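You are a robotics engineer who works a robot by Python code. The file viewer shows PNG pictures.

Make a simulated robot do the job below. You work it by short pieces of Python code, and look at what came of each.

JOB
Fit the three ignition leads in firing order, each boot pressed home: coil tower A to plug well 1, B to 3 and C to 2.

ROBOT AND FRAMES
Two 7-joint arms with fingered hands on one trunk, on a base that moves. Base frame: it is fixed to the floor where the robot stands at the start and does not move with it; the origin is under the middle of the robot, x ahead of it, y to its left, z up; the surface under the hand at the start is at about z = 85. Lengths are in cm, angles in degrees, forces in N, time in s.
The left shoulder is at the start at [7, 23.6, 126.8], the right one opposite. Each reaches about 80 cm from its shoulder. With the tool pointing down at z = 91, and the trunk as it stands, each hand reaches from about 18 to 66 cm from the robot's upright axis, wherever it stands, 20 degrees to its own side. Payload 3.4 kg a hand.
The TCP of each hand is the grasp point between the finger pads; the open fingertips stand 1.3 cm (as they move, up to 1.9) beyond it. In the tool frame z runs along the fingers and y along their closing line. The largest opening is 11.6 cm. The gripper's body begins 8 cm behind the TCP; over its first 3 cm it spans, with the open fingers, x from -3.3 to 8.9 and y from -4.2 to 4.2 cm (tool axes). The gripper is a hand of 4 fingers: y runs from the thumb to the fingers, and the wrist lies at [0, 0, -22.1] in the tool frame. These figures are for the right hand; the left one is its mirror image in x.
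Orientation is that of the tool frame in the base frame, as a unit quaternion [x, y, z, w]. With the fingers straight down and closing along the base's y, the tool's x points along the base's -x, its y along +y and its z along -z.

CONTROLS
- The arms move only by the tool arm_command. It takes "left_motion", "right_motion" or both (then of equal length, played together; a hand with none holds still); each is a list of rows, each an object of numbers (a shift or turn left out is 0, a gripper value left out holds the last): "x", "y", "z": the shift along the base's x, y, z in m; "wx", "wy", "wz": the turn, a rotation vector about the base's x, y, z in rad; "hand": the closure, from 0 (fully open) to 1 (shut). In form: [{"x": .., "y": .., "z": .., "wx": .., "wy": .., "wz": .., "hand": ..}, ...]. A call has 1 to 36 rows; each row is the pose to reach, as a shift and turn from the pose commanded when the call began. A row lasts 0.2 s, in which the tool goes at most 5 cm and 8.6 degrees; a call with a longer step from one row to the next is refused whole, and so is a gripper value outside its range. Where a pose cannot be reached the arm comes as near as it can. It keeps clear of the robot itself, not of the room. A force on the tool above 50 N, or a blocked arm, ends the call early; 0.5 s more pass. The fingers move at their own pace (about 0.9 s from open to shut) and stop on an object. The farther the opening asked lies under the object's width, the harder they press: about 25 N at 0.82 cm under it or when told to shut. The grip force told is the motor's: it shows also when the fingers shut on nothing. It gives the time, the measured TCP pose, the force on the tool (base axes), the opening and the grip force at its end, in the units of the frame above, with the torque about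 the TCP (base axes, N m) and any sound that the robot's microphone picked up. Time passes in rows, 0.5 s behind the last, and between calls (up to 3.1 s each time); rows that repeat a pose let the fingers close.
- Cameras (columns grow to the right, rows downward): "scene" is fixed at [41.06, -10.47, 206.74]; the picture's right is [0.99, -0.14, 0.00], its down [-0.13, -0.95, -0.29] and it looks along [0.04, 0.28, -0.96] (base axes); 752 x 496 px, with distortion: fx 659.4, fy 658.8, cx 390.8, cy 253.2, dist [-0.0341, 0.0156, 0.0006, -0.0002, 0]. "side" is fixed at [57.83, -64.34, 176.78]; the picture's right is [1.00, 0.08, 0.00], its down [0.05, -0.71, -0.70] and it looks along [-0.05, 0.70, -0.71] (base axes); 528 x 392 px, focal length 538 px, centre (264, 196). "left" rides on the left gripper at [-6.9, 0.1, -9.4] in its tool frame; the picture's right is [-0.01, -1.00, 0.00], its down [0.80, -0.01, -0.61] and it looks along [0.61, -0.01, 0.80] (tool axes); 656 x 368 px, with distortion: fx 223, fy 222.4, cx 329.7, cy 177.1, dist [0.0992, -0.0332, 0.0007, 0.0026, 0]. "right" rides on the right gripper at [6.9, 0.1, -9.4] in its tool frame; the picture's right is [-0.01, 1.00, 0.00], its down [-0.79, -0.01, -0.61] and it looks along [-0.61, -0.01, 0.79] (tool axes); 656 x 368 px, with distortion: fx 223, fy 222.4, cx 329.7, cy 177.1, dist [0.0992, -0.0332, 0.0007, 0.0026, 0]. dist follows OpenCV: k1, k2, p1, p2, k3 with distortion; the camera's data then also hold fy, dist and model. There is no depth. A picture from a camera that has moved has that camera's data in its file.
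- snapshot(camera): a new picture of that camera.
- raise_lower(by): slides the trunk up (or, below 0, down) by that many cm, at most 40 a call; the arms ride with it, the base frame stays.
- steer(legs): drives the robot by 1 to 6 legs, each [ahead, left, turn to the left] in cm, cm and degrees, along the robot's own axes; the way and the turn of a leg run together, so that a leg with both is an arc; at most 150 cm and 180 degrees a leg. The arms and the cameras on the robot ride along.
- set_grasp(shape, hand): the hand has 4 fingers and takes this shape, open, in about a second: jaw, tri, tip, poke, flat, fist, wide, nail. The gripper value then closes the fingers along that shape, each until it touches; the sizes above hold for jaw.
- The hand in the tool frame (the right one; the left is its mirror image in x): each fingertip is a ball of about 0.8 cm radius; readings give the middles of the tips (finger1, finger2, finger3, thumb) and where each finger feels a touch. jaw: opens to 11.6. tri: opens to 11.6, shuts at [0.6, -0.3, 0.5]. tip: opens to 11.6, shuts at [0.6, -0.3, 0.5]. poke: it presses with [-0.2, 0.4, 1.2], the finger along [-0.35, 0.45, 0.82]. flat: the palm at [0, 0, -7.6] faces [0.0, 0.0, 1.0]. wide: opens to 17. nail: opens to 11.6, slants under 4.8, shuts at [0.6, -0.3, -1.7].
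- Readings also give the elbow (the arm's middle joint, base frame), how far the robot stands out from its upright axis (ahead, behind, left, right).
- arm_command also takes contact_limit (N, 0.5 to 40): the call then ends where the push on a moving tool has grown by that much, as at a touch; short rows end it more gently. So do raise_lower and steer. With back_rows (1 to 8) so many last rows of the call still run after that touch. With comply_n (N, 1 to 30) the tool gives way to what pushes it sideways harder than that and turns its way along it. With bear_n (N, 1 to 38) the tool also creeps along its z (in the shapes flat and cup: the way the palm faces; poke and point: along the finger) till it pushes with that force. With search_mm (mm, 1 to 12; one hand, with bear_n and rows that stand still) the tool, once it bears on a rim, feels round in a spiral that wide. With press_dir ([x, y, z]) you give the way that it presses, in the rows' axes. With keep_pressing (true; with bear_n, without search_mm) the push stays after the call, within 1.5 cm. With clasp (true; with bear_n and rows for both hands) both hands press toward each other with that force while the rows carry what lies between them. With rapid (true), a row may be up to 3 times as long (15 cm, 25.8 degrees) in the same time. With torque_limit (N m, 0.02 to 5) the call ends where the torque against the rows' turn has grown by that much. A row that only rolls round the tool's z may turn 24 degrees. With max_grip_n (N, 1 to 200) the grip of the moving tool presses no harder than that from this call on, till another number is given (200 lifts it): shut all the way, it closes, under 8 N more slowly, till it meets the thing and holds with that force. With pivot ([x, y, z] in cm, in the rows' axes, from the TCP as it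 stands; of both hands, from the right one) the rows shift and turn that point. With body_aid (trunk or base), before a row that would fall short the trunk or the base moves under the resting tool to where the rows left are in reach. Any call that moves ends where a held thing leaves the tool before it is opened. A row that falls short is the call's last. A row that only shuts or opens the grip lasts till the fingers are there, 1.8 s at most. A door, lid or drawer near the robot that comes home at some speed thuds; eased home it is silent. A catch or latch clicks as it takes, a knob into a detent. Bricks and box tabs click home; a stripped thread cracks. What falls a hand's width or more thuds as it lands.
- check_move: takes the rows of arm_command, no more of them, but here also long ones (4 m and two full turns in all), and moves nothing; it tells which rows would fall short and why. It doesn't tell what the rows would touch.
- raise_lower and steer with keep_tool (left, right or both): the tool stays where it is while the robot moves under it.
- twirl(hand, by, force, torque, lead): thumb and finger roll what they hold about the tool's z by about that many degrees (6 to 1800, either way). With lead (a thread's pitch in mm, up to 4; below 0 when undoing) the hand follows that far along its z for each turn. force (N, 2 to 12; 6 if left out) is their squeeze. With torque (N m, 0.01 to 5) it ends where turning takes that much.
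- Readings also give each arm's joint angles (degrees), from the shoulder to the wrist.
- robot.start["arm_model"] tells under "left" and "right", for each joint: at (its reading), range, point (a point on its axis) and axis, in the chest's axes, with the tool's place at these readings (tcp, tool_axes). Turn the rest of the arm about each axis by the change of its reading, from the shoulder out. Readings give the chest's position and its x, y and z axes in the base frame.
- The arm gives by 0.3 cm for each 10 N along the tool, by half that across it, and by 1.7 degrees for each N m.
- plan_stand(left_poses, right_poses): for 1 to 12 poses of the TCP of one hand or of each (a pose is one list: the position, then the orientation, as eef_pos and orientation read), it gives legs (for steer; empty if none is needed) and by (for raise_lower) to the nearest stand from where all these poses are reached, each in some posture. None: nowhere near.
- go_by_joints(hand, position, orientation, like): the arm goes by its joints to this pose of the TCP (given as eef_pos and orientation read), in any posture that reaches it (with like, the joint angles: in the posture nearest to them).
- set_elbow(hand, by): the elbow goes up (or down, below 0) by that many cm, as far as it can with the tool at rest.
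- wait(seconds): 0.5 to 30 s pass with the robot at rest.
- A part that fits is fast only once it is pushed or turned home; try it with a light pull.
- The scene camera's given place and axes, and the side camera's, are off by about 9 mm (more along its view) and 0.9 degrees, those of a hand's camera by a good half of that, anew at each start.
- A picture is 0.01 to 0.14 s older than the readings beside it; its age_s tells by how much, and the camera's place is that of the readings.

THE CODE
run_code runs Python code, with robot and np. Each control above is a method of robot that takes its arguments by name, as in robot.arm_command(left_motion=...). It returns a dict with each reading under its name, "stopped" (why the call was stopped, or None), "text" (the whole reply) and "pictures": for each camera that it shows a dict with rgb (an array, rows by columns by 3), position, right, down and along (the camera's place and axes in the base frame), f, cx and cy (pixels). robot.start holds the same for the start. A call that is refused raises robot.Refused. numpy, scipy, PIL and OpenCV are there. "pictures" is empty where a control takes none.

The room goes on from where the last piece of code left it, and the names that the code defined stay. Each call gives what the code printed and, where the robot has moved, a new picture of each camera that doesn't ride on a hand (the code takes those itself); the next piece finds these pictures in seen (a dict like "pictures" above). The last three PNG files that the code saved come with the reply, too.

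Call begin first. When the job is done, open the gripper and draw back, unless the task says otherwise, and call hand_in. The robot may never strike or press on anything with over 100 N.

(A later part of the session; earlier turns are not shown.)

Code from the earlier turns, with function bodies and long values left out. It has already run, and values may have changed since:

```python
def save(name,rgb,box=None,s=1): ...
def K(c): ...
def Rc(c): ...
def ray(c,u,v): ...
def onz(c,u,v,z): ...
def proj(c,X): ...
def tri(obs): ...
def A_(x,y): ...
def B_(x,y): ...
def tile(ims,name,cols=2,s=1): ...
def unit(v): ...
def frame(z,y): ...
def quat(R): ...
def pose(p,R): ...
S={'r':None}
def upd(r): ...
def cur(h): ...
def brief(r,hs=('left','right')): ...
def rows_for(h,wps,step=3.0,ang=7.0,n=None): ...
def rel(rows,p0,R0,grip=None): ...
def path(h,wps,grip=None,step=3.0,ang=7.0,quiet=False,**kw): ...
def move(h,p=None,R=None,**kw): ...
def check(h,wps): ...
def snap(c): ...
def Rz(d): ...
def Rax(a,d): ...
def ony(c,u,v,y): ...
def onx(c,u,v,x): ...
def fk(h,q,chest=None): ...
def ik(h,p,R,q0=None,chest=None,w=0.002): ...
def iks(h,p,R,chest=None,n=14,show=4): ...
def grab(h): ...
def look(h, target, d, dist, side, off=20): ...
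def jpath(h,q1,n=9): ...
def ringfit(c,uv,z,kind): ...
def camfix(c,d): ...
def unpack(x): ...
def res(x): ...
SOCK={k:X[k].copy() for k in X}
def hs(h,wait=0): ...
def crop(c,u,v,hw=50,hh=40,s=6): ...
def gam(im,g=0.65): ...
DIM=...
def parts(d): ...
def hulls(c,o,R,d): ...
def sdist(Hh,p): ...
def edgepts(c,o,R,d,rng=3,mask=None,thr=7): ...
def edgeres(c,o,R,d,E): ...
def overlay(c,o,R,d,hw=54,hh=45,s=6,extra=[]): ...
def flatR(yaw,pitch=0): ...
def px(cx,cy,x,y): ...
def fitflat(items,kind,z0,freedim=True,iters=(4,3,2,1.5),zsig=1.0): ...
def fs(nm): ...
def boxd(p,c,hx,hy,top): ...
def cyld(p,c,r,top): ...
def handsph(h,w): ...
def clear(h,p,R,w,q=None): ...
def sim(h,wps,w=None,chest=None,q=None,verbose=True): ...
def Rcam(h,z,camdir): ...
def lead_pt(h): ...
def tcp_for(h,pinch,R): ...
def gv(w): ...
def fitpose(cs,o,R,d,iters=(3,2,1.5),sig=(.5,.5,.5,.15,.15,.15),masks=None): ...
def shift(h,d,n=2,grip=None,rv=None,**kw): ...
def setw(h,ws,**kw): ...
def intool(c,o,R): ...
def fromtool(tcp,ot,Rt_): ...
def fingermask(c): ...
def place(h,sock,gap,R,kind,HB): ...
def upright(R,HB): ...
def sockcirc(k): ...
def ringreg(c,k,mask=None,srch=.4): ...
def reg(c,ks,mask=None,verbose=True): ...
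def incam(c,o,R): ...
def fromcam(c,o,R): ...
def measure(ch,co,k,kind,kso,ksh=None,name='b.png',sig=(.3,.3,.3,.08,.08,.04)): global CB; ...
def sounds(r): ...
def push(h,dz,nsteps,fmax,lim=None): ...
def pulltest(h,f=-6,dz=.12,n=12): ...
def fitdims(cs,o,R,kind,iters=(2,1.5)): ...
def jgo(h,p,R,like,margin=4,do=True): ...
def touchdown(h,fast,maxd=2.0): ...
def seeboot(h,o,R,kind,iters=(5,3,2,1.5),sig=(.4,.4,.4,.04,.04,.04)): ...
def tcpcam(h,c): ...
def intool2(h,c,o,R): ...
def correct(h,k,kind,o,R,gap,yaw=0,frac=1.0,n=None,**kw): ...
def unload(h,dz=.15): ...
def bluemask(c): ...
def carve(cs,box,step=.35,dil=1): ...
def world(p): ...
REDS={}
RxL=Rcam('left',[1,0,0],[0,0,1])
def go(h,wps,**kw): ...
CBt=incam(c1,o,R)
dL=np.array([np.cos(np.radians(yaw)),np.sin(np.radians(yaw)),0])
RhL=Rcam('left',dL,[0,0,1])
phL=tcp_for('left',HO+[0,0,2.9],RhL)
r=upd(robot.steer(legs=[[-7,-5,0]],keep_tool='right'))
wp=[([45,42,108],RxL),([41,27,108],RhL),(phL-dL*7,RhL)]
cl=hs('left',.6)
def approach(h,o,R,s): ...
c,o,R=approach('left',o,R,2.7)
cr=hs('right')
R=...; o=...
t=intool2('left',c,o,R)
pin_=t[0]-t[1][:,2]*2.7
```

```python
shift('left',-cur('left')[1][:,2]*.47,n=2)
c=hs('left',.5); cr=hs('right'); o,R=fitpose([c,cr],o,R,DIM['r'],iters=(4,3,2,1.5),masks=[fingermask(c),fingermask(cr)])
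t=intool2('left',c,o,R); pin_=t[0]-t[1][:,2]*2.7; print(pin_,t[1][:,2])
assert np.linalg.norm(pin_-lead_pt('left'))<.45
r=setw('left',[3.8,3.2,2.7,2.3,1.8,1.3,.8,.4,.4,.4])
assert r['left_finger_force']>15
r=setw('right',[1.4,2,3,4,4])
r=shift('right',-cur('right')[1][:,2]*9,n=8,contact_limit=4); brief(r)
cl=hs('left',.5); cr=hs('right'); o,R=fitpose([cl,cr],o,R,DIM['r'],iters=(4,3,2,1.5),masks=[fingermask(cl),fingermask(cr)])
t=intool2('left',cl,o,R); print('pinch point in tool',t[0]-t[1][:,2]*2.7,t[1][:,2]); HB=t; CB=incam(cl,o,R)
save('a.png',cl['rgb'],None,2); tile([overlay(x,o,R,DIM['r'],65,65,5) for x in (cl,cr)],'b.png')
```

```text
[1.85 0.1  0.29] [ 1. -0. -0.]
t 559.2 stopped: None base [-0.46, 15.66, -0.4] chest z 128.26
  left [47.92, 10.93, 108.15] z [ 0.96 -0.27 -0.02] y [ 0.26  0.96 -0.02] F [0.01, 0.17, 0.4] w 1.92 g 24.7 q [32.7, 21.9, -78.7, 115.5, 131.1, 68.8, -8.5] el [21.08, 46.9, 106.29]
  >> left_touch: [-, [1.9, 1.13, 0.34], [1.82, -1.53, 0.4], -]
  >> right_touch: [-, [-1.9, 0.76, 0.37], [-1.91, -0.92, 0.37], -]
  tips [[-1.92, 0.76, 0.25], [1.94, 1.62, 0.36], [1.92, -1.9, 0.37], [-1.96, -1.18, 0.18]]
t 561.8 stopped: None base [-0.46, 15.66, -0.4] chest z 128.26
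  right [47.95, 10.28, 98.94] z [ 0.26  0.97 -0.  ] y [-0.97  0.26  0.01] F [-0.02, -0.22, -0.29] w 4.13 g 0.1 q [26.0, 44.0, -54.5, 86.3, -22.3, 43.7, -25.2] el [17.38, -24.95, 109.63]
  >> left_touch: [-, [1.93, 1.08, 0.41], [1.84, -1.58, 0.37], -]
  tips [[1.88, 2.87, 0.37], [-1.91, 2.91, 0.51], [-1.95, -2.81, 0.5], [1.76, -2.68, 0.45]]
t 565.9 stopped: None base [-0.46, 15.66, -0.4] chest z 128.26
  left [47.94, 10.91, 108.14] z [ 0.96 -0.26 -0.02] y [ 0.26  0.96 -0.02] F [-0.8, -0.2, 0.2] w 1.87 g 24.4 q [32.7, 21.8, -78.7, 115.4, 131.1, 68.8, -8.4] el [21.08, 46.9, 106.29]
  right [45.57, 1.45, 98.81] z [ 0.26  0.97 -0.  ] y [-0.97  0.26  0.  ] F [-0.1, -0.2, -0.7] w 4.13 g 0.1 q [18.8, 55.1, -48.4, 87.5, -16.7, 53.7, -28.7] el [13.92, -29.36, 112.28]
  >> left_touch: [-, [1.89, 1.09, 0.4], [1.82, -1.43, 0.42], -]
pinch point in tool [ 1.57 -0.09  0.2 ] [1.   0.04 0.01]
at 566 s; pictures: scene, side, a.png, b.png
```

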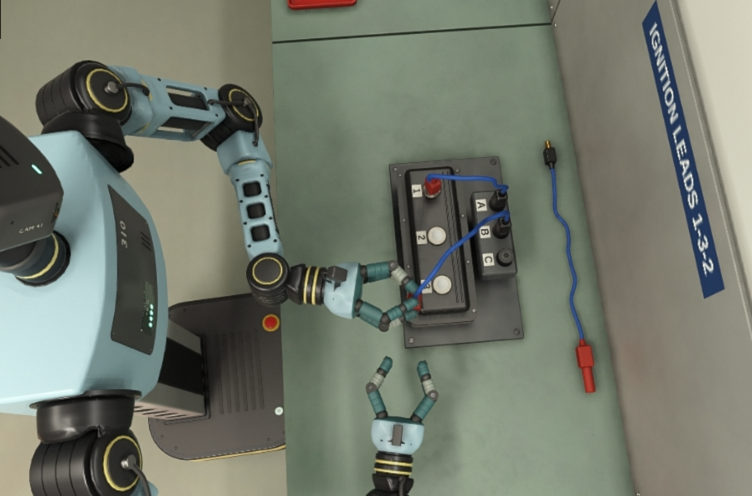

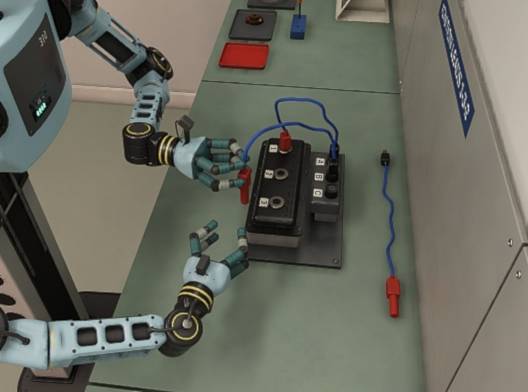

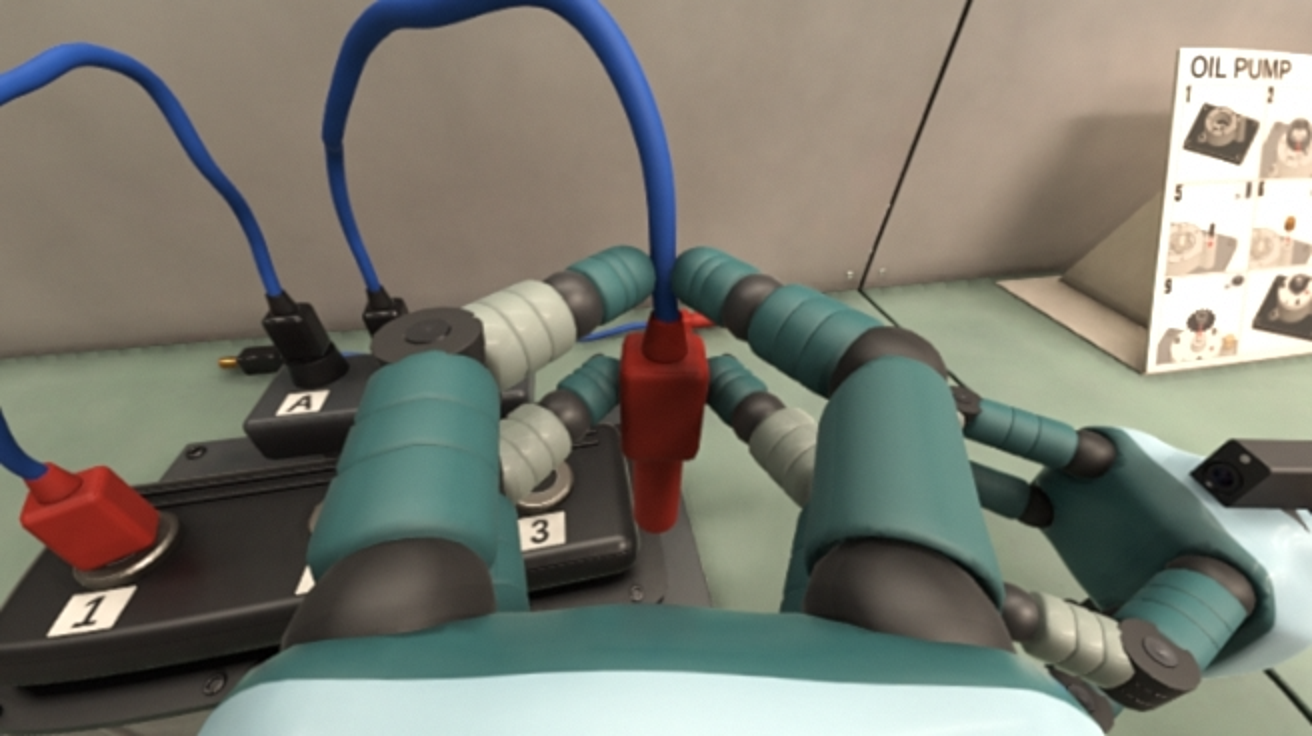

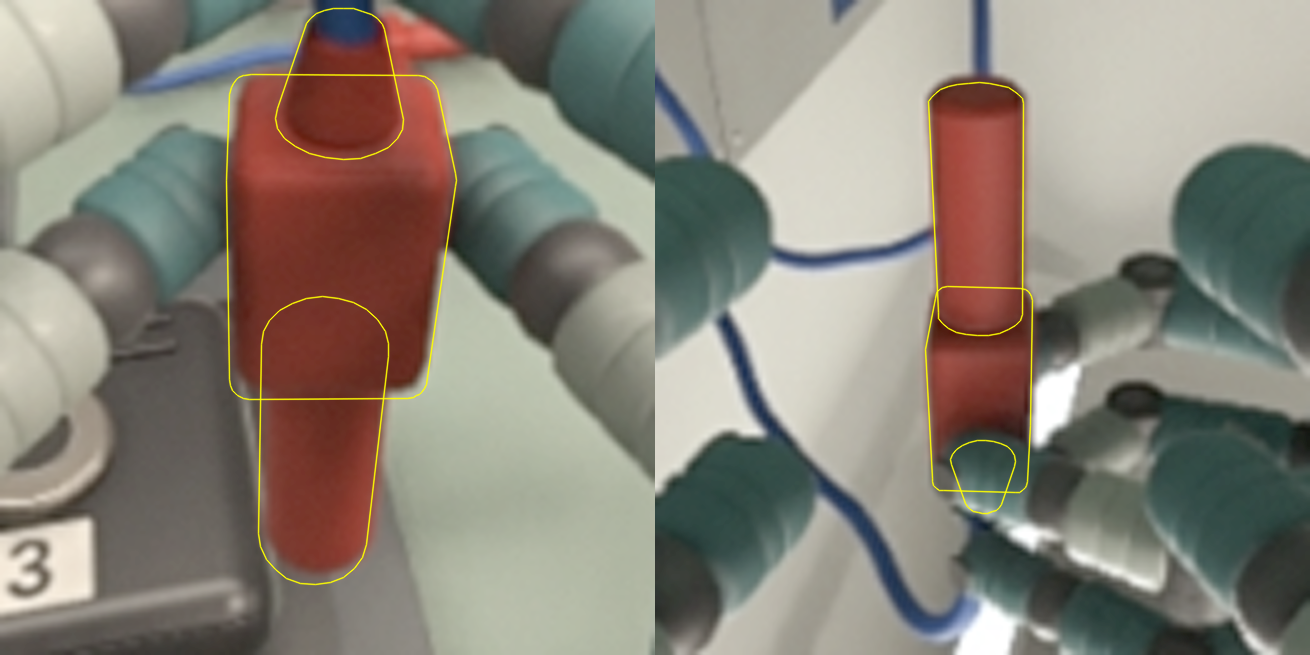

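```python
HB=(np.array([4.55,-.03,.42]),frame([1,.04,0],HB[1][:,1]))
o,R=fitpose([cl],*fromtool(tcpcam('left',cl),*HB),DIM['r'],masks=[fingermask(cl)],sig=(.12,.3,.12,.05,.03,.05)); CB=incam(cl,o,R); HB=intool2('left',cl,o,R); print(HB)
p,R=look('right',SOCK['w3']+[0,0,2.5],[-.2,-.88,.43],23,[0,0,-1],33); print(p,R[:,2])
p0,R0=cur('right')
wp=[(p0+[1,-3,2],None),(p+[0,-3,0],R),(p,R)]; sim('right',wp); go('right',wp)
RL3=upright(RhL,HB); pt=place('left','w3',1.3,RL3,'r',HB); print(pt,RL3[:,2])
sim('left',[(pt+[0,0,1.5],RL3),(pt,RL3)])
go('left',[(pt+[0,0,1.5],RL3),(pt,RL3)],step=1.2)
setw('right',[7,8,8])
cl=hs('left',.6); cr=hs('right')
tile([cl['rgb'],cr['rgb']],'a.png')
o,R,cs=measure(cl,cr,'w3','r',['w3'])
```

```text
(array([ 4.52, -0.03,  0.6 ]), array([[ 0.  ,  0.03,  1.  ],
       [ 0.02, -1.  ,  0.03],
       [ 1.  ,  0.02, -0.  ]]))
[ 52.29   6.11 102.76] [ 0.12  0.51 -0.85]
   [ 46.6  -1.6 100.8] q [ 21.  58. -47.  85. -16.  58. -26.] err 0.0 clear (5.81, 'table', 'cam')
   [ 52.3   3.1 102.8] q [ 69.  48. -74.  93. -85.  65.  51.] err 0.0 clear (9.59, 'cover', 'tip')
   [ 52.3   6.1 102.8] q [ 70.  44. -75.  93. -87.  65.  55.] err 0.0 clear (8.12, 'cover', 'tip')
t 569.3 stopped: None base [-0.46, 15.66, -0.4] chest z 128.14
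  right [52.32, 6.21, 102.78] z [ 0.11  0.51 -0.85] y [-0.98  0.22  0.  ] F [-0.1, -2.5, -0.2] w 4.13 g 0.0 q [72.5, 45.4, -78.1, 94.3, -85.5, 63.2, 56.3] el [26.73, -25.62, 122.25]
  >> left_touch: [-, [1.82, 1.14, 0.37], [1.89, -1.58, 0.39], -]
  >> right_touch: [-, [-2.54, 4.53, -2.02], -, -]
[ 53.94  16.16 105.03] [ 0.97 -0.26  0.  ]
   [ 53.9  16.2 106.5] q [ 36.  30. -74. 109. 132.  58.   1.] err 0.0 clear (6.03, 'cable', 'knuckle')
   [ 53.9  16.2 105. ] q [ 35.  29. -75. 107. 129.  57.   4.] err 0.0 clear (6.7, 'cable', 'knuckle')
t 571.8 stopped: None base [-0.46, 15.66, -0.4] chest z 128.14
  left [53.81, 16.0, 105.0] z [ 0.97 -0.26  0.  ] y [ 0.26  0.97 -0.03] F [-0.6, 0.0, 1.2] w 1.89 g 25.3 q [34.4, 29.1, -75.7, 107.7, 129.1, 58.0, 3.2] el [21.41, 49.93, 107.93]
  >> left_touch: [-, [1.91, 1.11, 0.38], [1.86, -1.52, 0.44], -]
t 573.2 stopped: None base [-0.46, 15.66, -0.4] chest z 128.14
  right [52.32, 6.25, 102.76] z [ 0.12  0.51 -0.85] y [-0.97  0.22  0.  ] F [0.04, 0.29, -0.02] w 7.83 g 0.0 q [72.5, 45.4, -78.1, 94.4, -85.6, 63.1, 56.4] el [26.73, -25.62, 122.25]
  >> left_touch: [-, [1.94, 1.14, 0.45], [1.82, -1.48, 0.37], -]
  tips [[1.96, 4.75, 0.59], [-1.95, 4.81, 0.47], [-1.85, -4.77, 0.5], [1.72, -4.79, 0.44]]
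  reg [('w3', array([ 0.17, -0.39]), np.float64(3.38))]
  reg [('w3', array([-0.31, -0.79]), np.float64(1.96))]
tip-socket [-0.31  0.13  1.07] axis [-0.01  0.   -1.  ] front gap 5.52
at 574 s; pictures: scene, side, a.png, b.png
```

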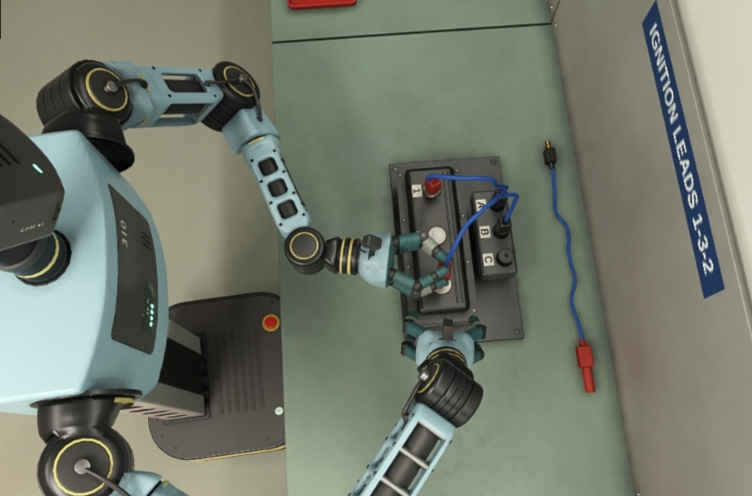

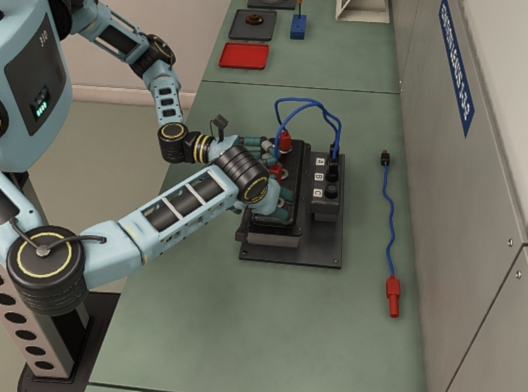

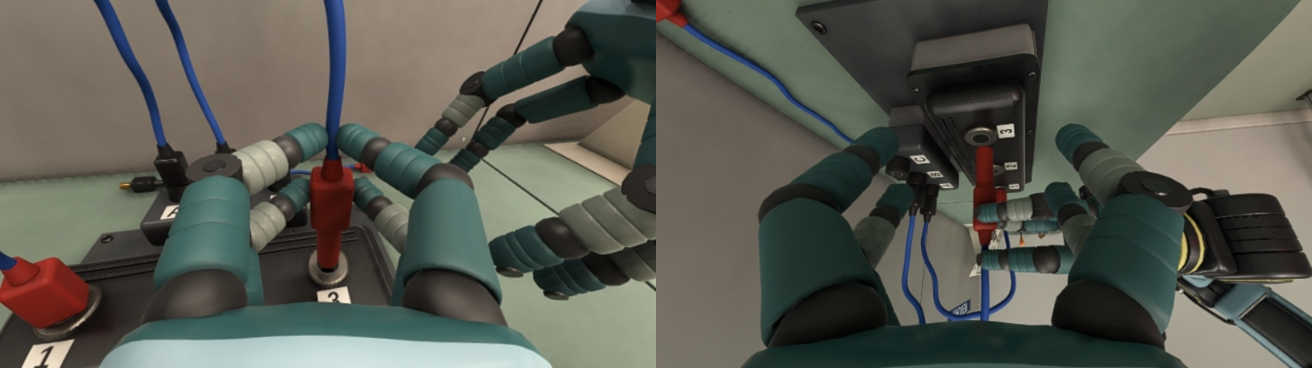

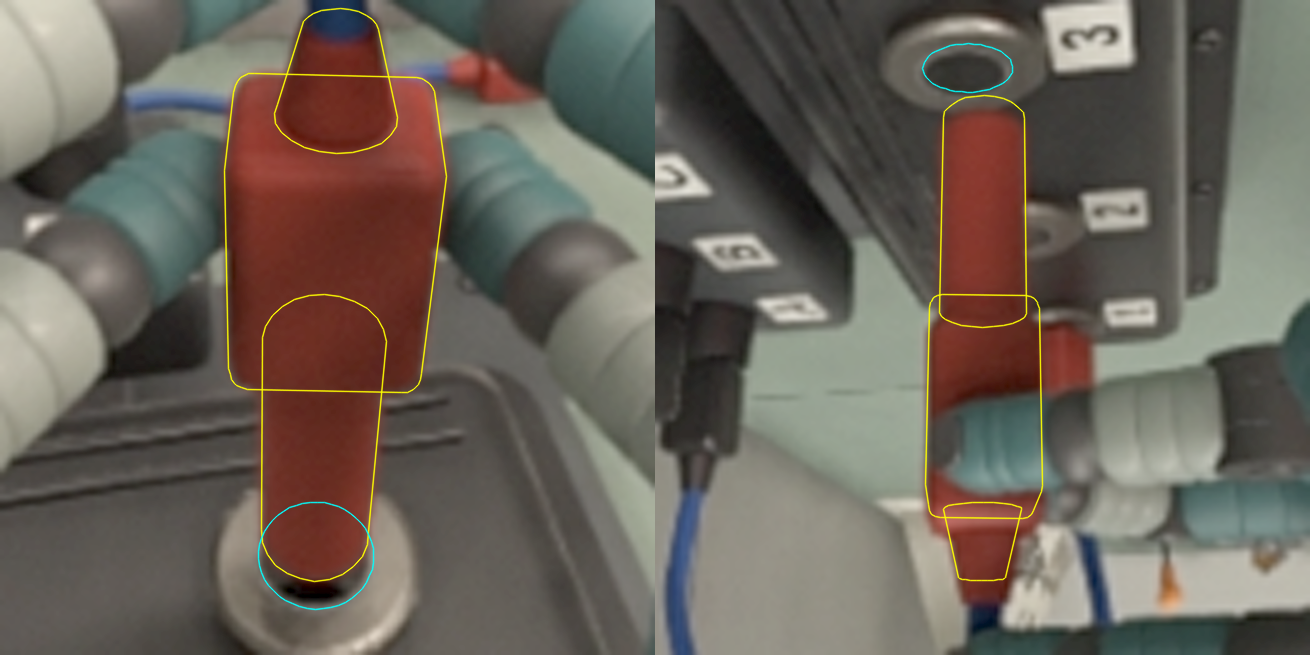

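```python
_clear=clear
def clear(h,p,R,w,q=None):
    best=_clear(h,p,R,w,q); oh='left' if h=='right' else 'right'
    n,a=handsph(h,w); c=p+a[:,:3]@R.T
    p2,R2=cur(oh); n2,a2=handsph(oh,max(S['r'][oh+'_width'],2)); c2=p2+a2[:,:3]@R2.T
    d=np.linalg.norm(c[:,None]-c2[None],axis=2)-a[:,3,None]-a2[None,:,3]; i,j=np.unravel_index(d.argmin(),d.shape)
    return min(best,(round(float(d[i,j]),2),'other '+n2[j],n[i]))
CB=incam(cs[0],o,R)
r=correct('left','w3','r',o,R,0.5); brief(r,['left'])
cl=hs('left',.6); cr=hs('right')
o,R,cs=measure(cl,cr,'w3','r',['w3'])
p,R_=cur('left'); print(clear('left',p-[0,0,5.3],R_,2.2))
```

```text
shift [ 0.18 -0.09 -0.58] rot [-0.25 -0.8   0.  ]
t 574.7 stopped: None base [-0.46, 15.66, -0.4] chest z 128.14
  left [53.93, 16.05, 104.38] z [ 0.97 -0.26  0.02] y [ 0.26  0.97 -0.03] F [0.4, -0.3, 0.2] w 1.89 g 25.1 q [33.9, 28.6, -75.9, 105.9, 126.7, 57.3, 5.5] el [21.35, 49.84, 107.81]
  >> left_touch: [-, [1.84, 1.09, 0.33], [1.81, -1.46, 0.42], -]
  reg [('w3', array([ 0.03, -0.38]), np.float64(3.29))]
  reg [('w3', array([-0.06, -0.53]), np.float64(1.32))]
tip-socket [-0.09  0.08  0.75] axis [ 0.01 -0.01 -1.  ] front gap 5.2
(1.19, 'cover', 'knuckle')
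at 575 s; pictures: scene, side, b.png
```

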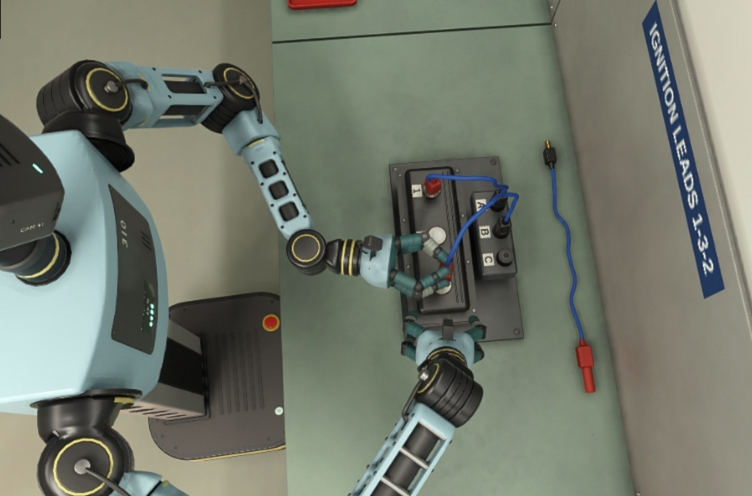

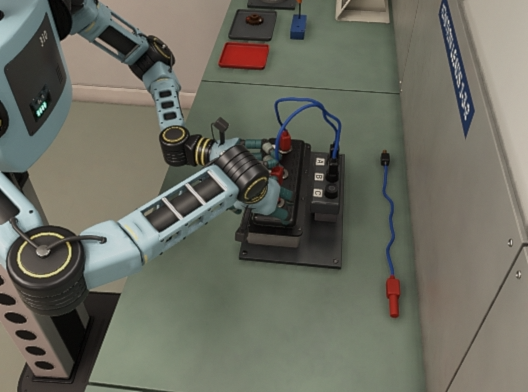

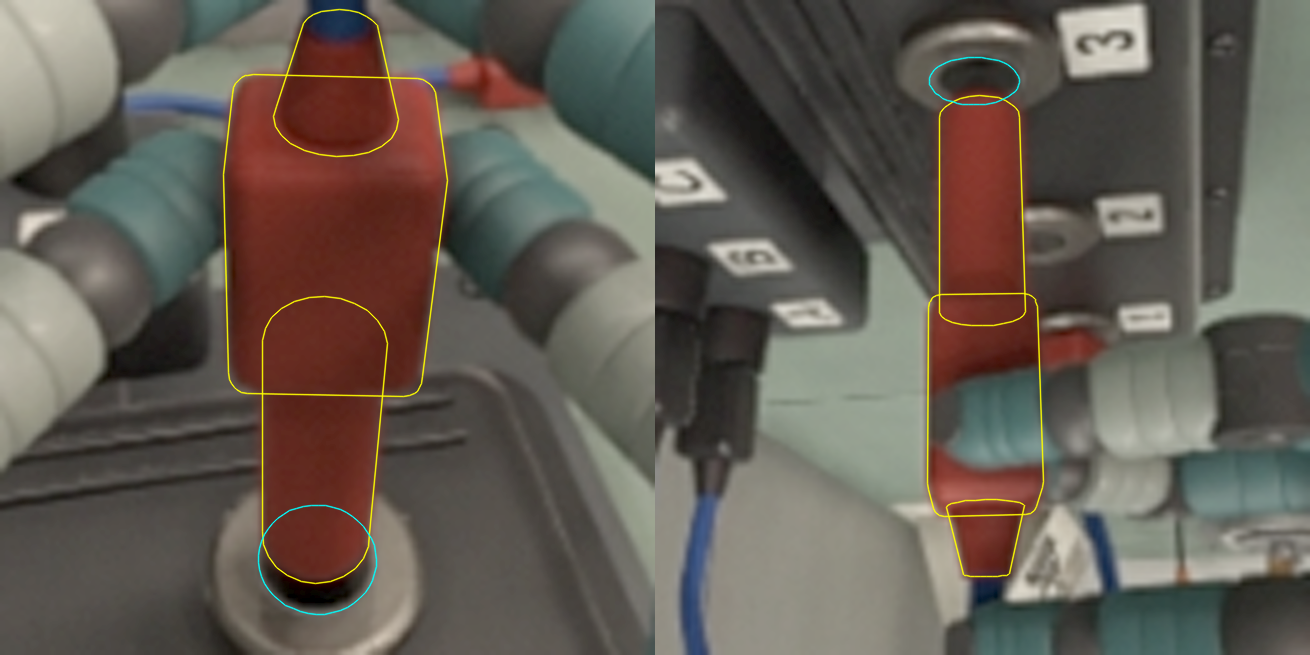

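```python
shift('left',[.03,-.05,0],n=1)
r=push('left',.5,9,8,lim=8)
cl=hs('left'); cr=hs('right')
tile([gam(crop(cl,329,220,65,65,5)),gam(crop(cr,*proj(cr,SOCK['w3']+[0,0,2.5])[0].round(),54,54))],'b.png')
depth=104.38-r['left_eef_pos'][2]; print(depth)
if depth>2.5:
    r=push('left',.22,16,28)
    cl=hs('left'); cr=hs('right')
    tile([gam(crop(cl,329,220,65,65,5)),gam(crop(cr,*proj(cr,SOCK['w3']+[0,0,2.5])[0].round(),54,54))],'c.png')
```

```text
0.5 [54.12, 15.88, 103.94] [-0.21 -0.44  0.02] [0.0, -0.03, -0.01] 1.89 25.6  []
1.0 [54.02, 15.94, 103.42] [ 0.27 -0.16 -0.12] [0.02, -0.02, -0.03] 1.89 24.8  []
1.5 [54.1, 15.9, 102.88] [-0.37  0.17 -0.44] [0.01, 0.0, -0.02] 1.89 25.1  []
2.0 [54.09, 15.99, 102.55] [-0.16 -0.04 -0.02] [0.01, -0.02, 0.01] 1.89 24.9  []
2.5 [53.96, 15.98, 101.96] [-0.35  0.02  1.23] [0.0, -0.05, 0.03] 1.89 25.1  []
3.0 [54.02, 15.95, 101.64] [0.   0.46 4.74] [0.02, -0.06, 0.02] 1.89 25.5  []
3.5 [53.95, 15.97, 101.2] [-0.11  0.04  6.38] [0.01, -0.05, -0.03] 1.89 25.2  []
4.0 [54.06, 15.99, 100.95] [ 0.03  0.79 13.77] [0.04, -0.06, 0.01] 1.89 24.7  []
3.4299999999999926
0.22 [54.06, 15.86, 100.87] [ 0.03  0.99 18.09] [0.01, -0.05, 0.02] 1.89 25.0  []
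0.44 [54.01, 15.86, 100.54] [ 0.05  0.89 13.3 ] [0.03, -0.07, 0.0] 1.88 25.6  []
0.66 [54.06, 15.85, 100.3] [-0.2   1.06 13.66] [0.06, -0.06, 0.01] 1.88 24.6  []
0.88 [53.91, 15.83, 100.2] [-0.44  0.64 13.83] [0.01, -0.05, 0.02] 1.88 24.8  []
1.1 [54.01, 15.91, 99.88] [-0.21  0.62 13.63] [0.02, -0.05, 0.01] 1.88 24.6  []
1.32 [54.09, 15.85, 99.68] [-0.52  0.92 13.41] [0.04, -0.06, -0.02] 1.88 25.1  []
1.54 [53.99, 15.77, 99.33] [-0.18  0.34 13.53] [-0.03, -0.06, 0.01] 1.88 25.1  []
1.76 [54.1, 15.88, 99.27] [-0.03  0.7  13.42] [-0.01, -0.04, 0.0] 1.88 25.7  ['heard: snap']
at 595 s; pictures: scene, side, b.png, c.png
```

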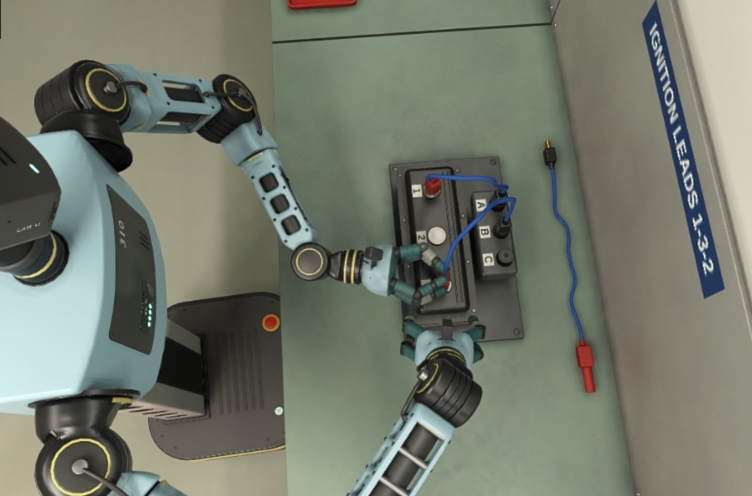

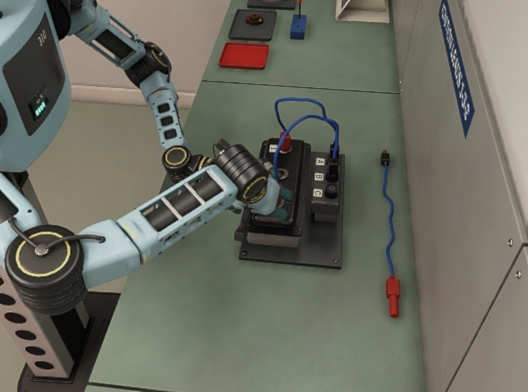

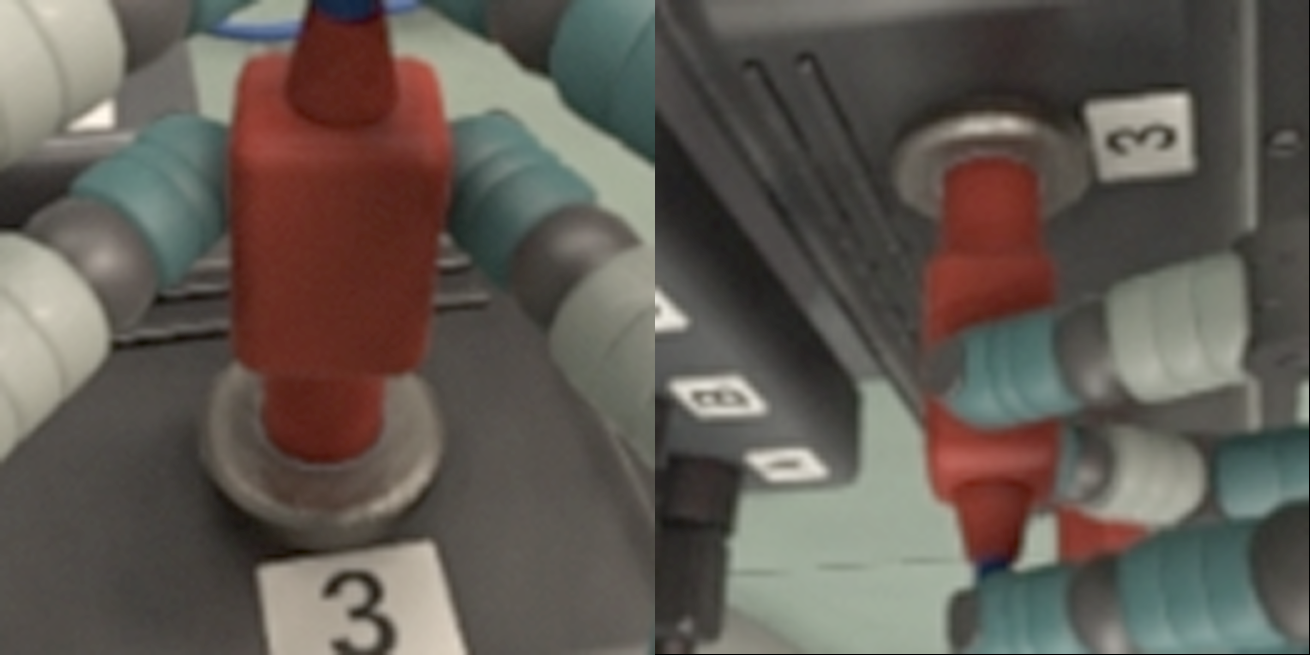

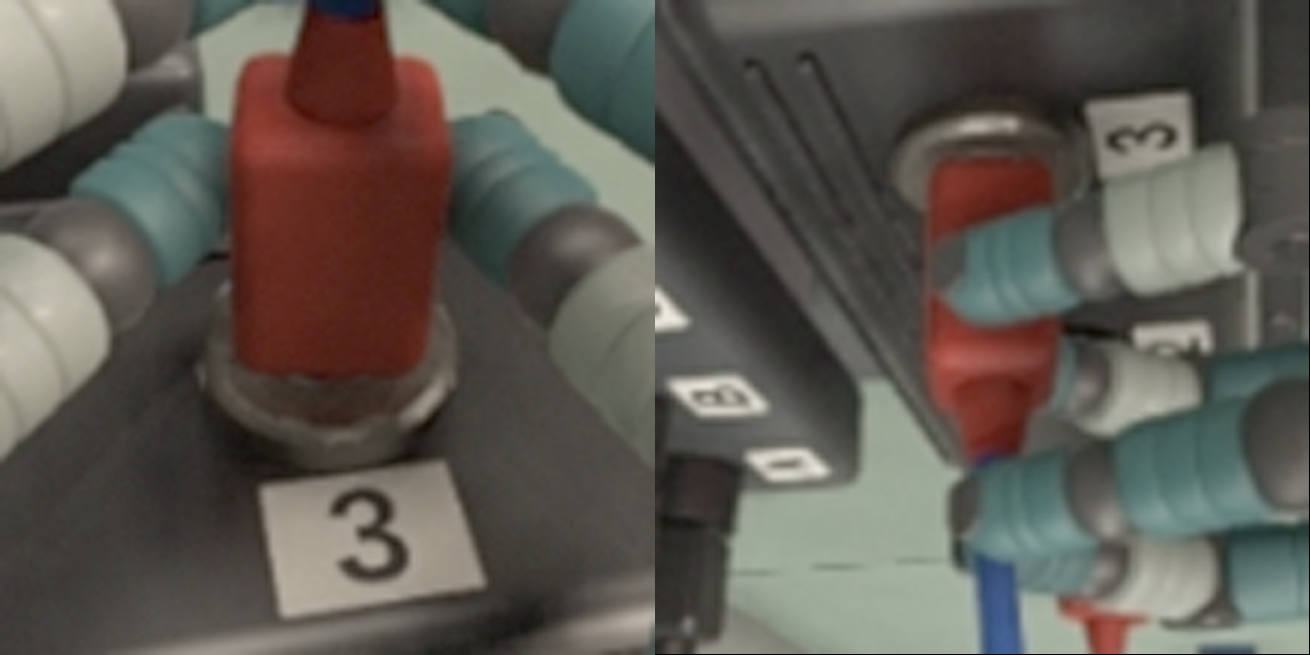

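```python
r=push('left',.15,6,20)
unload('left'); r=pulltest('left',f=-5)
r=push('left',.2,8,16); unload('left')
p0,R0=cur('right'); go('right',[(p0+[0,-8,1],None)])
setw('left',[1.5,2.2,3,4,4.6,4.6])
r=shift('left',-cur('left')[1][:,2]*[9,9,0]+[0,0,1],n=8,contact_limit=4); brief(r,['left'])
FITTED=['A','w1','B','w3']
cl=hs('left',1); cr=hs('right')
tile([cl['rgb'],cr['rgb']],'a.png',cols=1,s=2)
```

```text
0.15 [53.94, 15.85, 99.2] [-0.04 -0.01 14.26] [0.0, -0.04, 0.01] 1.88 25.4  []
0.3 [53.95, 15.83, 99.19] [ 0.41  1.24 17.2 ] [0.02, -0.07, -0.01] 1.88 25.0  []
0.45 [53.96, 15.84, 99.17] [ 0.1   0.82 19.78] [0.0, -0.07, 0.02] 1.88 24.7  []
0.6 [53.96, 15.85, 99.15] [ 0.27  0.1  25.06] [-0.04, -0.06, -0.01] 1.88 24.5  []
unloaded [-0.14, -1.32, 0.29] [53.99, 15.87, 99.09]
 up 0.12 99.12 [-0.93  0.08 -0.28] []
 up 0.24 99.26 [-1.1   0.01 -7.73] []
0.2 [54.14, 15.92, 99.23] [ 1.04  0.43 -0.41] [0.08, -0.01, 0.03] 1.87 25.1  []
0.4 [54.09, 15.81, 99.13] [1.41 0.17 1.2 ] [0.04, -0.1, -0.02] 1.87 24.7  []
0.6 [54.05, 15.81, 99.1] [1.23 0.13 6.58] [-0.03, -0.07, 0.02] 1.87 24.4  []
0.8 [54.05, 15.79, 99.08] [ 0.6   1.1  11.77] [0.02, -0.09, -0.02] 1.87 25.2  []
1.0 [54.01, 15.92, 99.09] [ 0.48  0.37 13.71] [0.02, -0.08, 0.01] 1.82 25.4  []
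1.2 [54.03, 15.95, 99.05] [ 0.1   0.71 19.32] [-0.04, -0.08, 0.0] 1.82 24.8  []
unloaded [1.21, -0.09, 2.26] [54.03, 15.94, 99.12]
t 616.7 stopped: None base [-0.45, 15.66, -0.4] chest z 128.42
  right [52.27, -1.9, 103.89] z [ 0.12  0.51 -0.85] y [-0.97  0.22 -0.  ] F [-0.4, 0.1, 0.0] w 7.84 g 0.1 q [72.2, 55.8, -76.3, 93.9, -78.3, 65.9, 44.9] el [23.36, -28.96, 123.38]
  >> left_touch: [-, [1.87, 1.08, 0.41], [1.83, -1.47, 0.44], -]
t 619.5 stopped: None base [-0.46, 15.66, -0.4] chest z 128.42
  left [54.07, 15.89, 98.93] z [ 0.97 -0.26  0.02] y [ 0.26  0.97 -0.03] F [0.45, 0.14, 0.86] w 4.49 g 0.0 q [31.1, 25.6, -78.1, 95.2, 117.3, 55.4, 15.7] el [20.58, 48.65, 106.54]
  tips [[-1.91, 3.21, 0.45], [1.91, 3.02, 0.47], [1.93, -3.19, 0.49], [-1.9, -3.09, 0.51]]
t 623.6 stopped: None base [-0.46, 15.66, -0.4] chest z 128.13
  left [45.33, 18.27, 100.07] z [ 0.97 -0.26  0.02] y [ 0.26  0.97 -0.03] F [0.2, 0.4, -0.4] w 4.49 g 0.1 q [23.0, 35.5, -81.6, 113.1, 112.7, 63.8, 11.5] el [16.29, 53.02, 106.0]
at 625 s; pictures: scene, side, a.png
```

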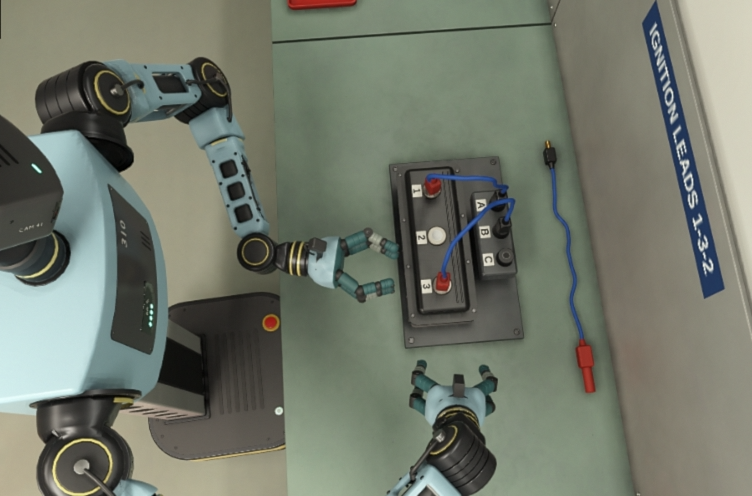

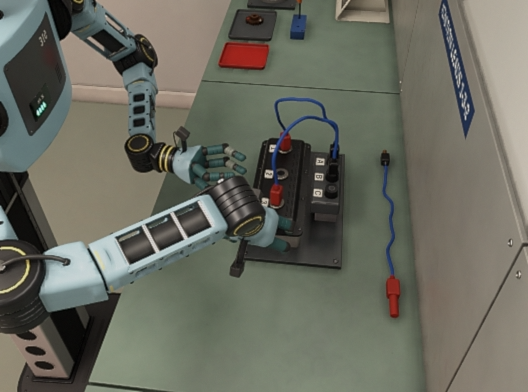

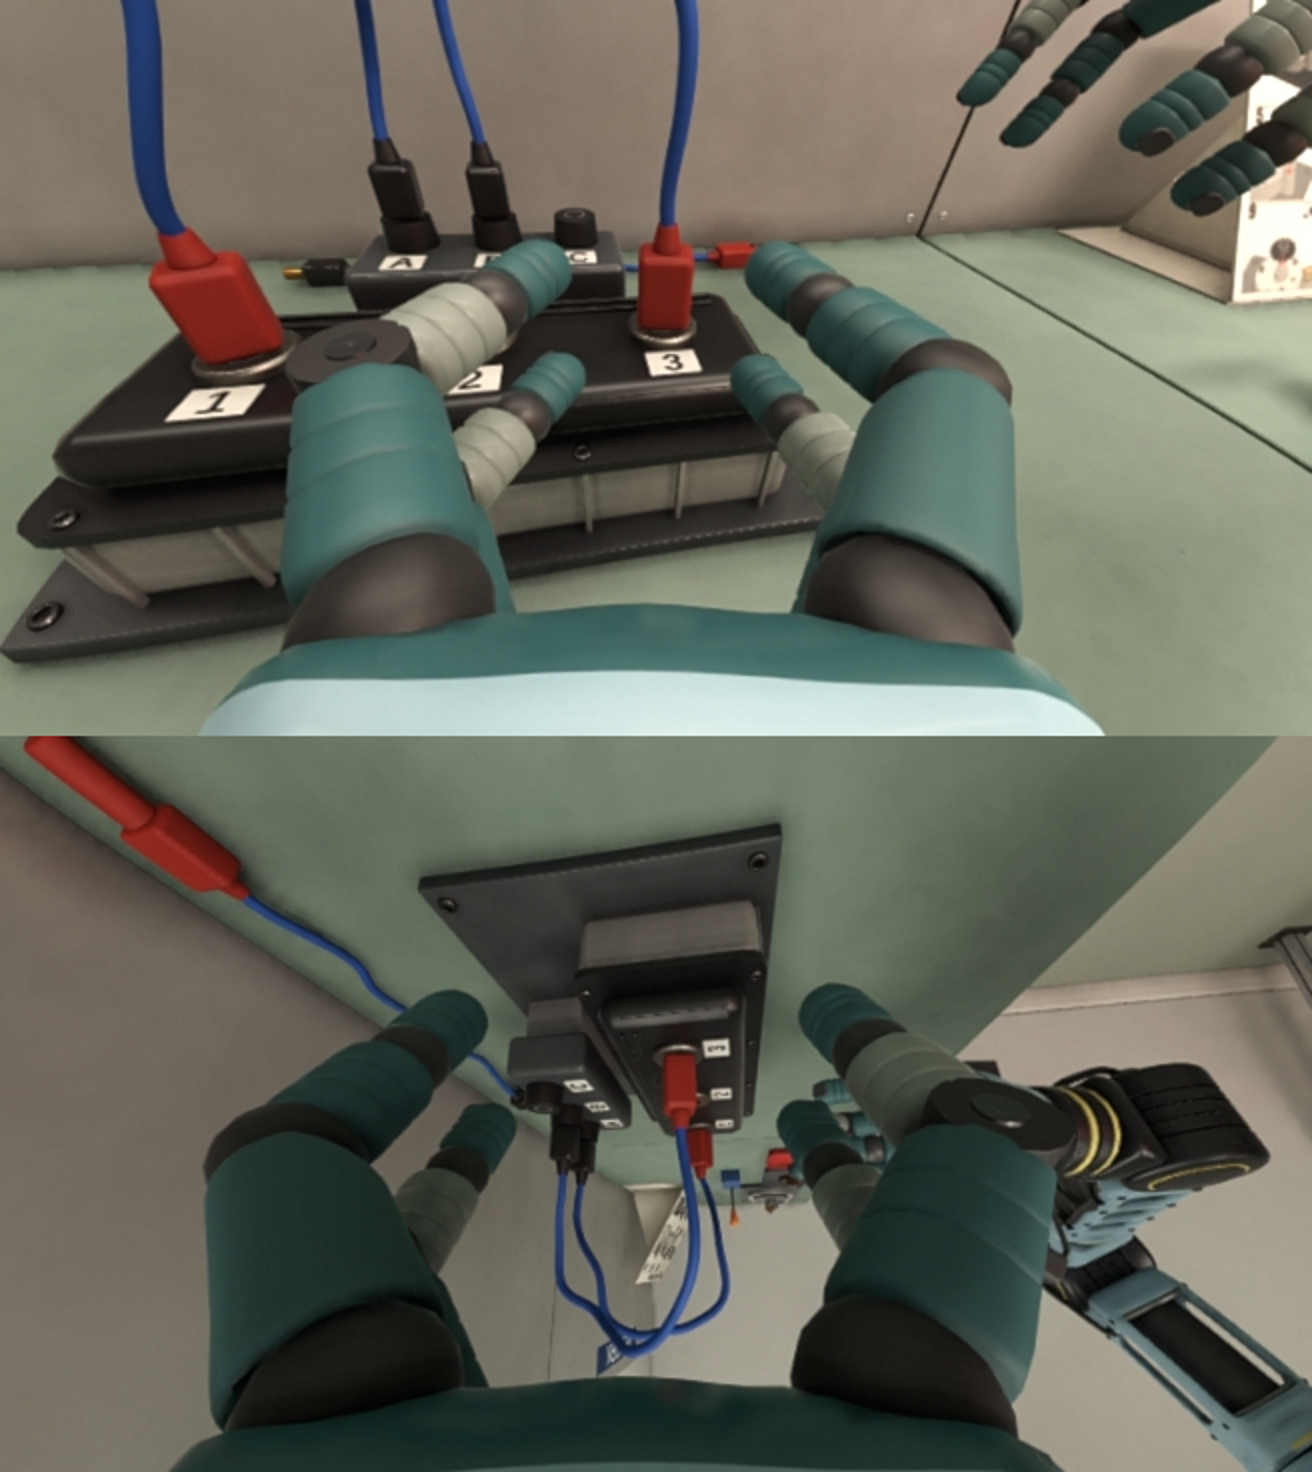

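```python
s1,s2=fs('scene'),fs('side')
RpL=Rcam('left',[.87,-.5,0],[0,0,1])
go('left',[([42,25,106],None),([45.5,45,109],RpL)])
Rf=Rcam('right',[np.sin(np.radians(8)),0,-np.cos(np.radians(8))],Rz(-3.5)@[-1,0,0])
go('right',[([46,-14,105],Rcam('right',[0,0,-1],[-1,-.3,0]))])
s1,s2=fs('scene'),fs('side')
g=carve([s1,s2],[(50,72),(12,40),(100,120)],step=.5,dil=0); CAB=np.unique((g/1.5).round(),axis=0)*1.5; print(len(CAB),CAB.min(0),CAB.max(0))
r=upd(robot.steer(legs=[[0,7,.4]])); r=upd(robot.steer(legs=[[21,0,0]],contact_limit=10)); assert not r['stopped']
r=upd(robot.raise_lower(by=-5)); brief(r)
```

```text
t 627.4 stopped: None base [-0.46, 15.66, -0.4] chest z 128.22
  left [45.48, 45.01, 108.98] z [ 0.87 -0.5  -0.  ] y [0.5  0.87 0.  ] F [0.1, 0.3, -0.1] w 4.49 g 0.0 q [24.7, 98.9, -70.7, 124.2, 76.0, 42.1, 83.7] el [6.77, 66.7, 130.03]
t 630.6 stopped: None base [-0.46, 15.66, -0.4] chest z 128.22
  right [45.97, -14.02, 105.06] z [ 0.  0. -1.] y [-0.29  0.96 -0.  ] F [0.6, 0.6, 0.2] w 7.84 g 0.2 q [81.1, 64.3, -81.2, 104.7, -93.6, 91.7, 113.3] el [20.77, -31.45, 126.46]
173 [ 54.   13.5 100.5] [ 67.5  34.5 120. ]
t 638.3 stopped: None base [20.76, 22.88, 0.3] chest z 123.42
  left [66.13, 52.52, 103.91] z [ 0.87 -0.5   0.  ] y [0.5  0.87 0.  ] F [0.3, -0.4, -0.1] w 4.49 g 0.1 q [27.0, 98.5, -73.0, 123.9, 75.5, 41.9, 83.8] el [27.3, 73.9, 124.79]
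  right [67.12, -6.7, 100.06] z [ 0.  0. -1.] y [-0.29  0.96  0.  ] F [0.2, -0.8, -0.6] w 7.84 g 0.1 q [80.1, 64.2, -80.2, 104.7, -94.0, 91.8, 113.3] el [41.49, -24.05, 121.33]
at 638 s; pictures: scene, side
```

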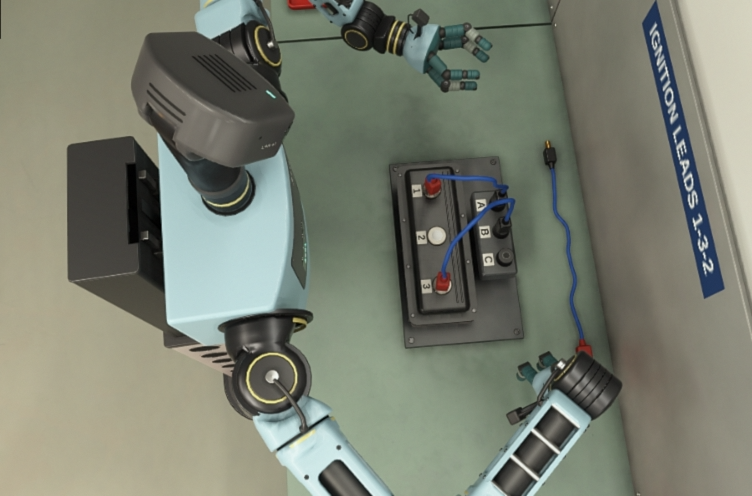

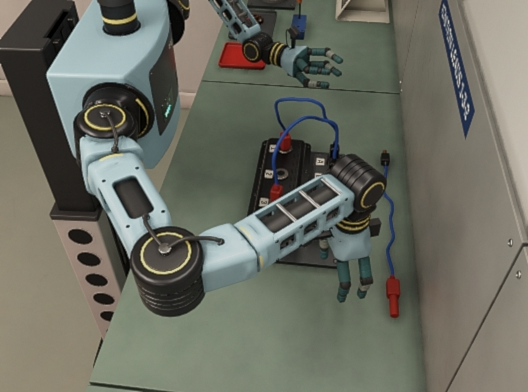

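```python
o,R=REDS['L3']; a=unit(np.r_[R[:2,2],0]); tp=np.r_[o[:2],86.0]+a*3.0
pf=tp-Rf@np.array([0,0,.45]); print(pf, clear('right',pf+[0,0,.15],Rf,.5))
go('right',[(pf+[-1.5,0,5],Rf)])
c=hs('right',.6); s2=fs('side')
o,R=fitpose([c],o,R,DIM['r'],iters=(5,3,2,1.5),masks=[fingermask(c)],sig=(.05,.4,.4,.05,.01,.01)); print(o,R[:,2])
save('a.png',c['rgb'],None,2); save('b.png',overlay(c,o,R,DIM['r'],80,45,5))
```

```text
[78.82 -4.54 86.45] (0.06, 'table', 'tip')
t 640.7 stopped: None base [20.76, 22.88, 0.3] chest z 123.44
  right [77.45, -4.41, 91.33] z [ 0.14 -0.   -0.99] y [0.06 1.   0.01] F [0.4, -0.3, -0.1] w 7.84 g 0.1 q [72.8, 47.1, -82.5, 80.5, -105.4, 76.2, 128.0] el [47.54, -18.88, 117.87]
[79.1  -1.66 86.12] [-0.08 -1.    0.03]
at 641 s; pictures: scene, side, a.png, b.png
```

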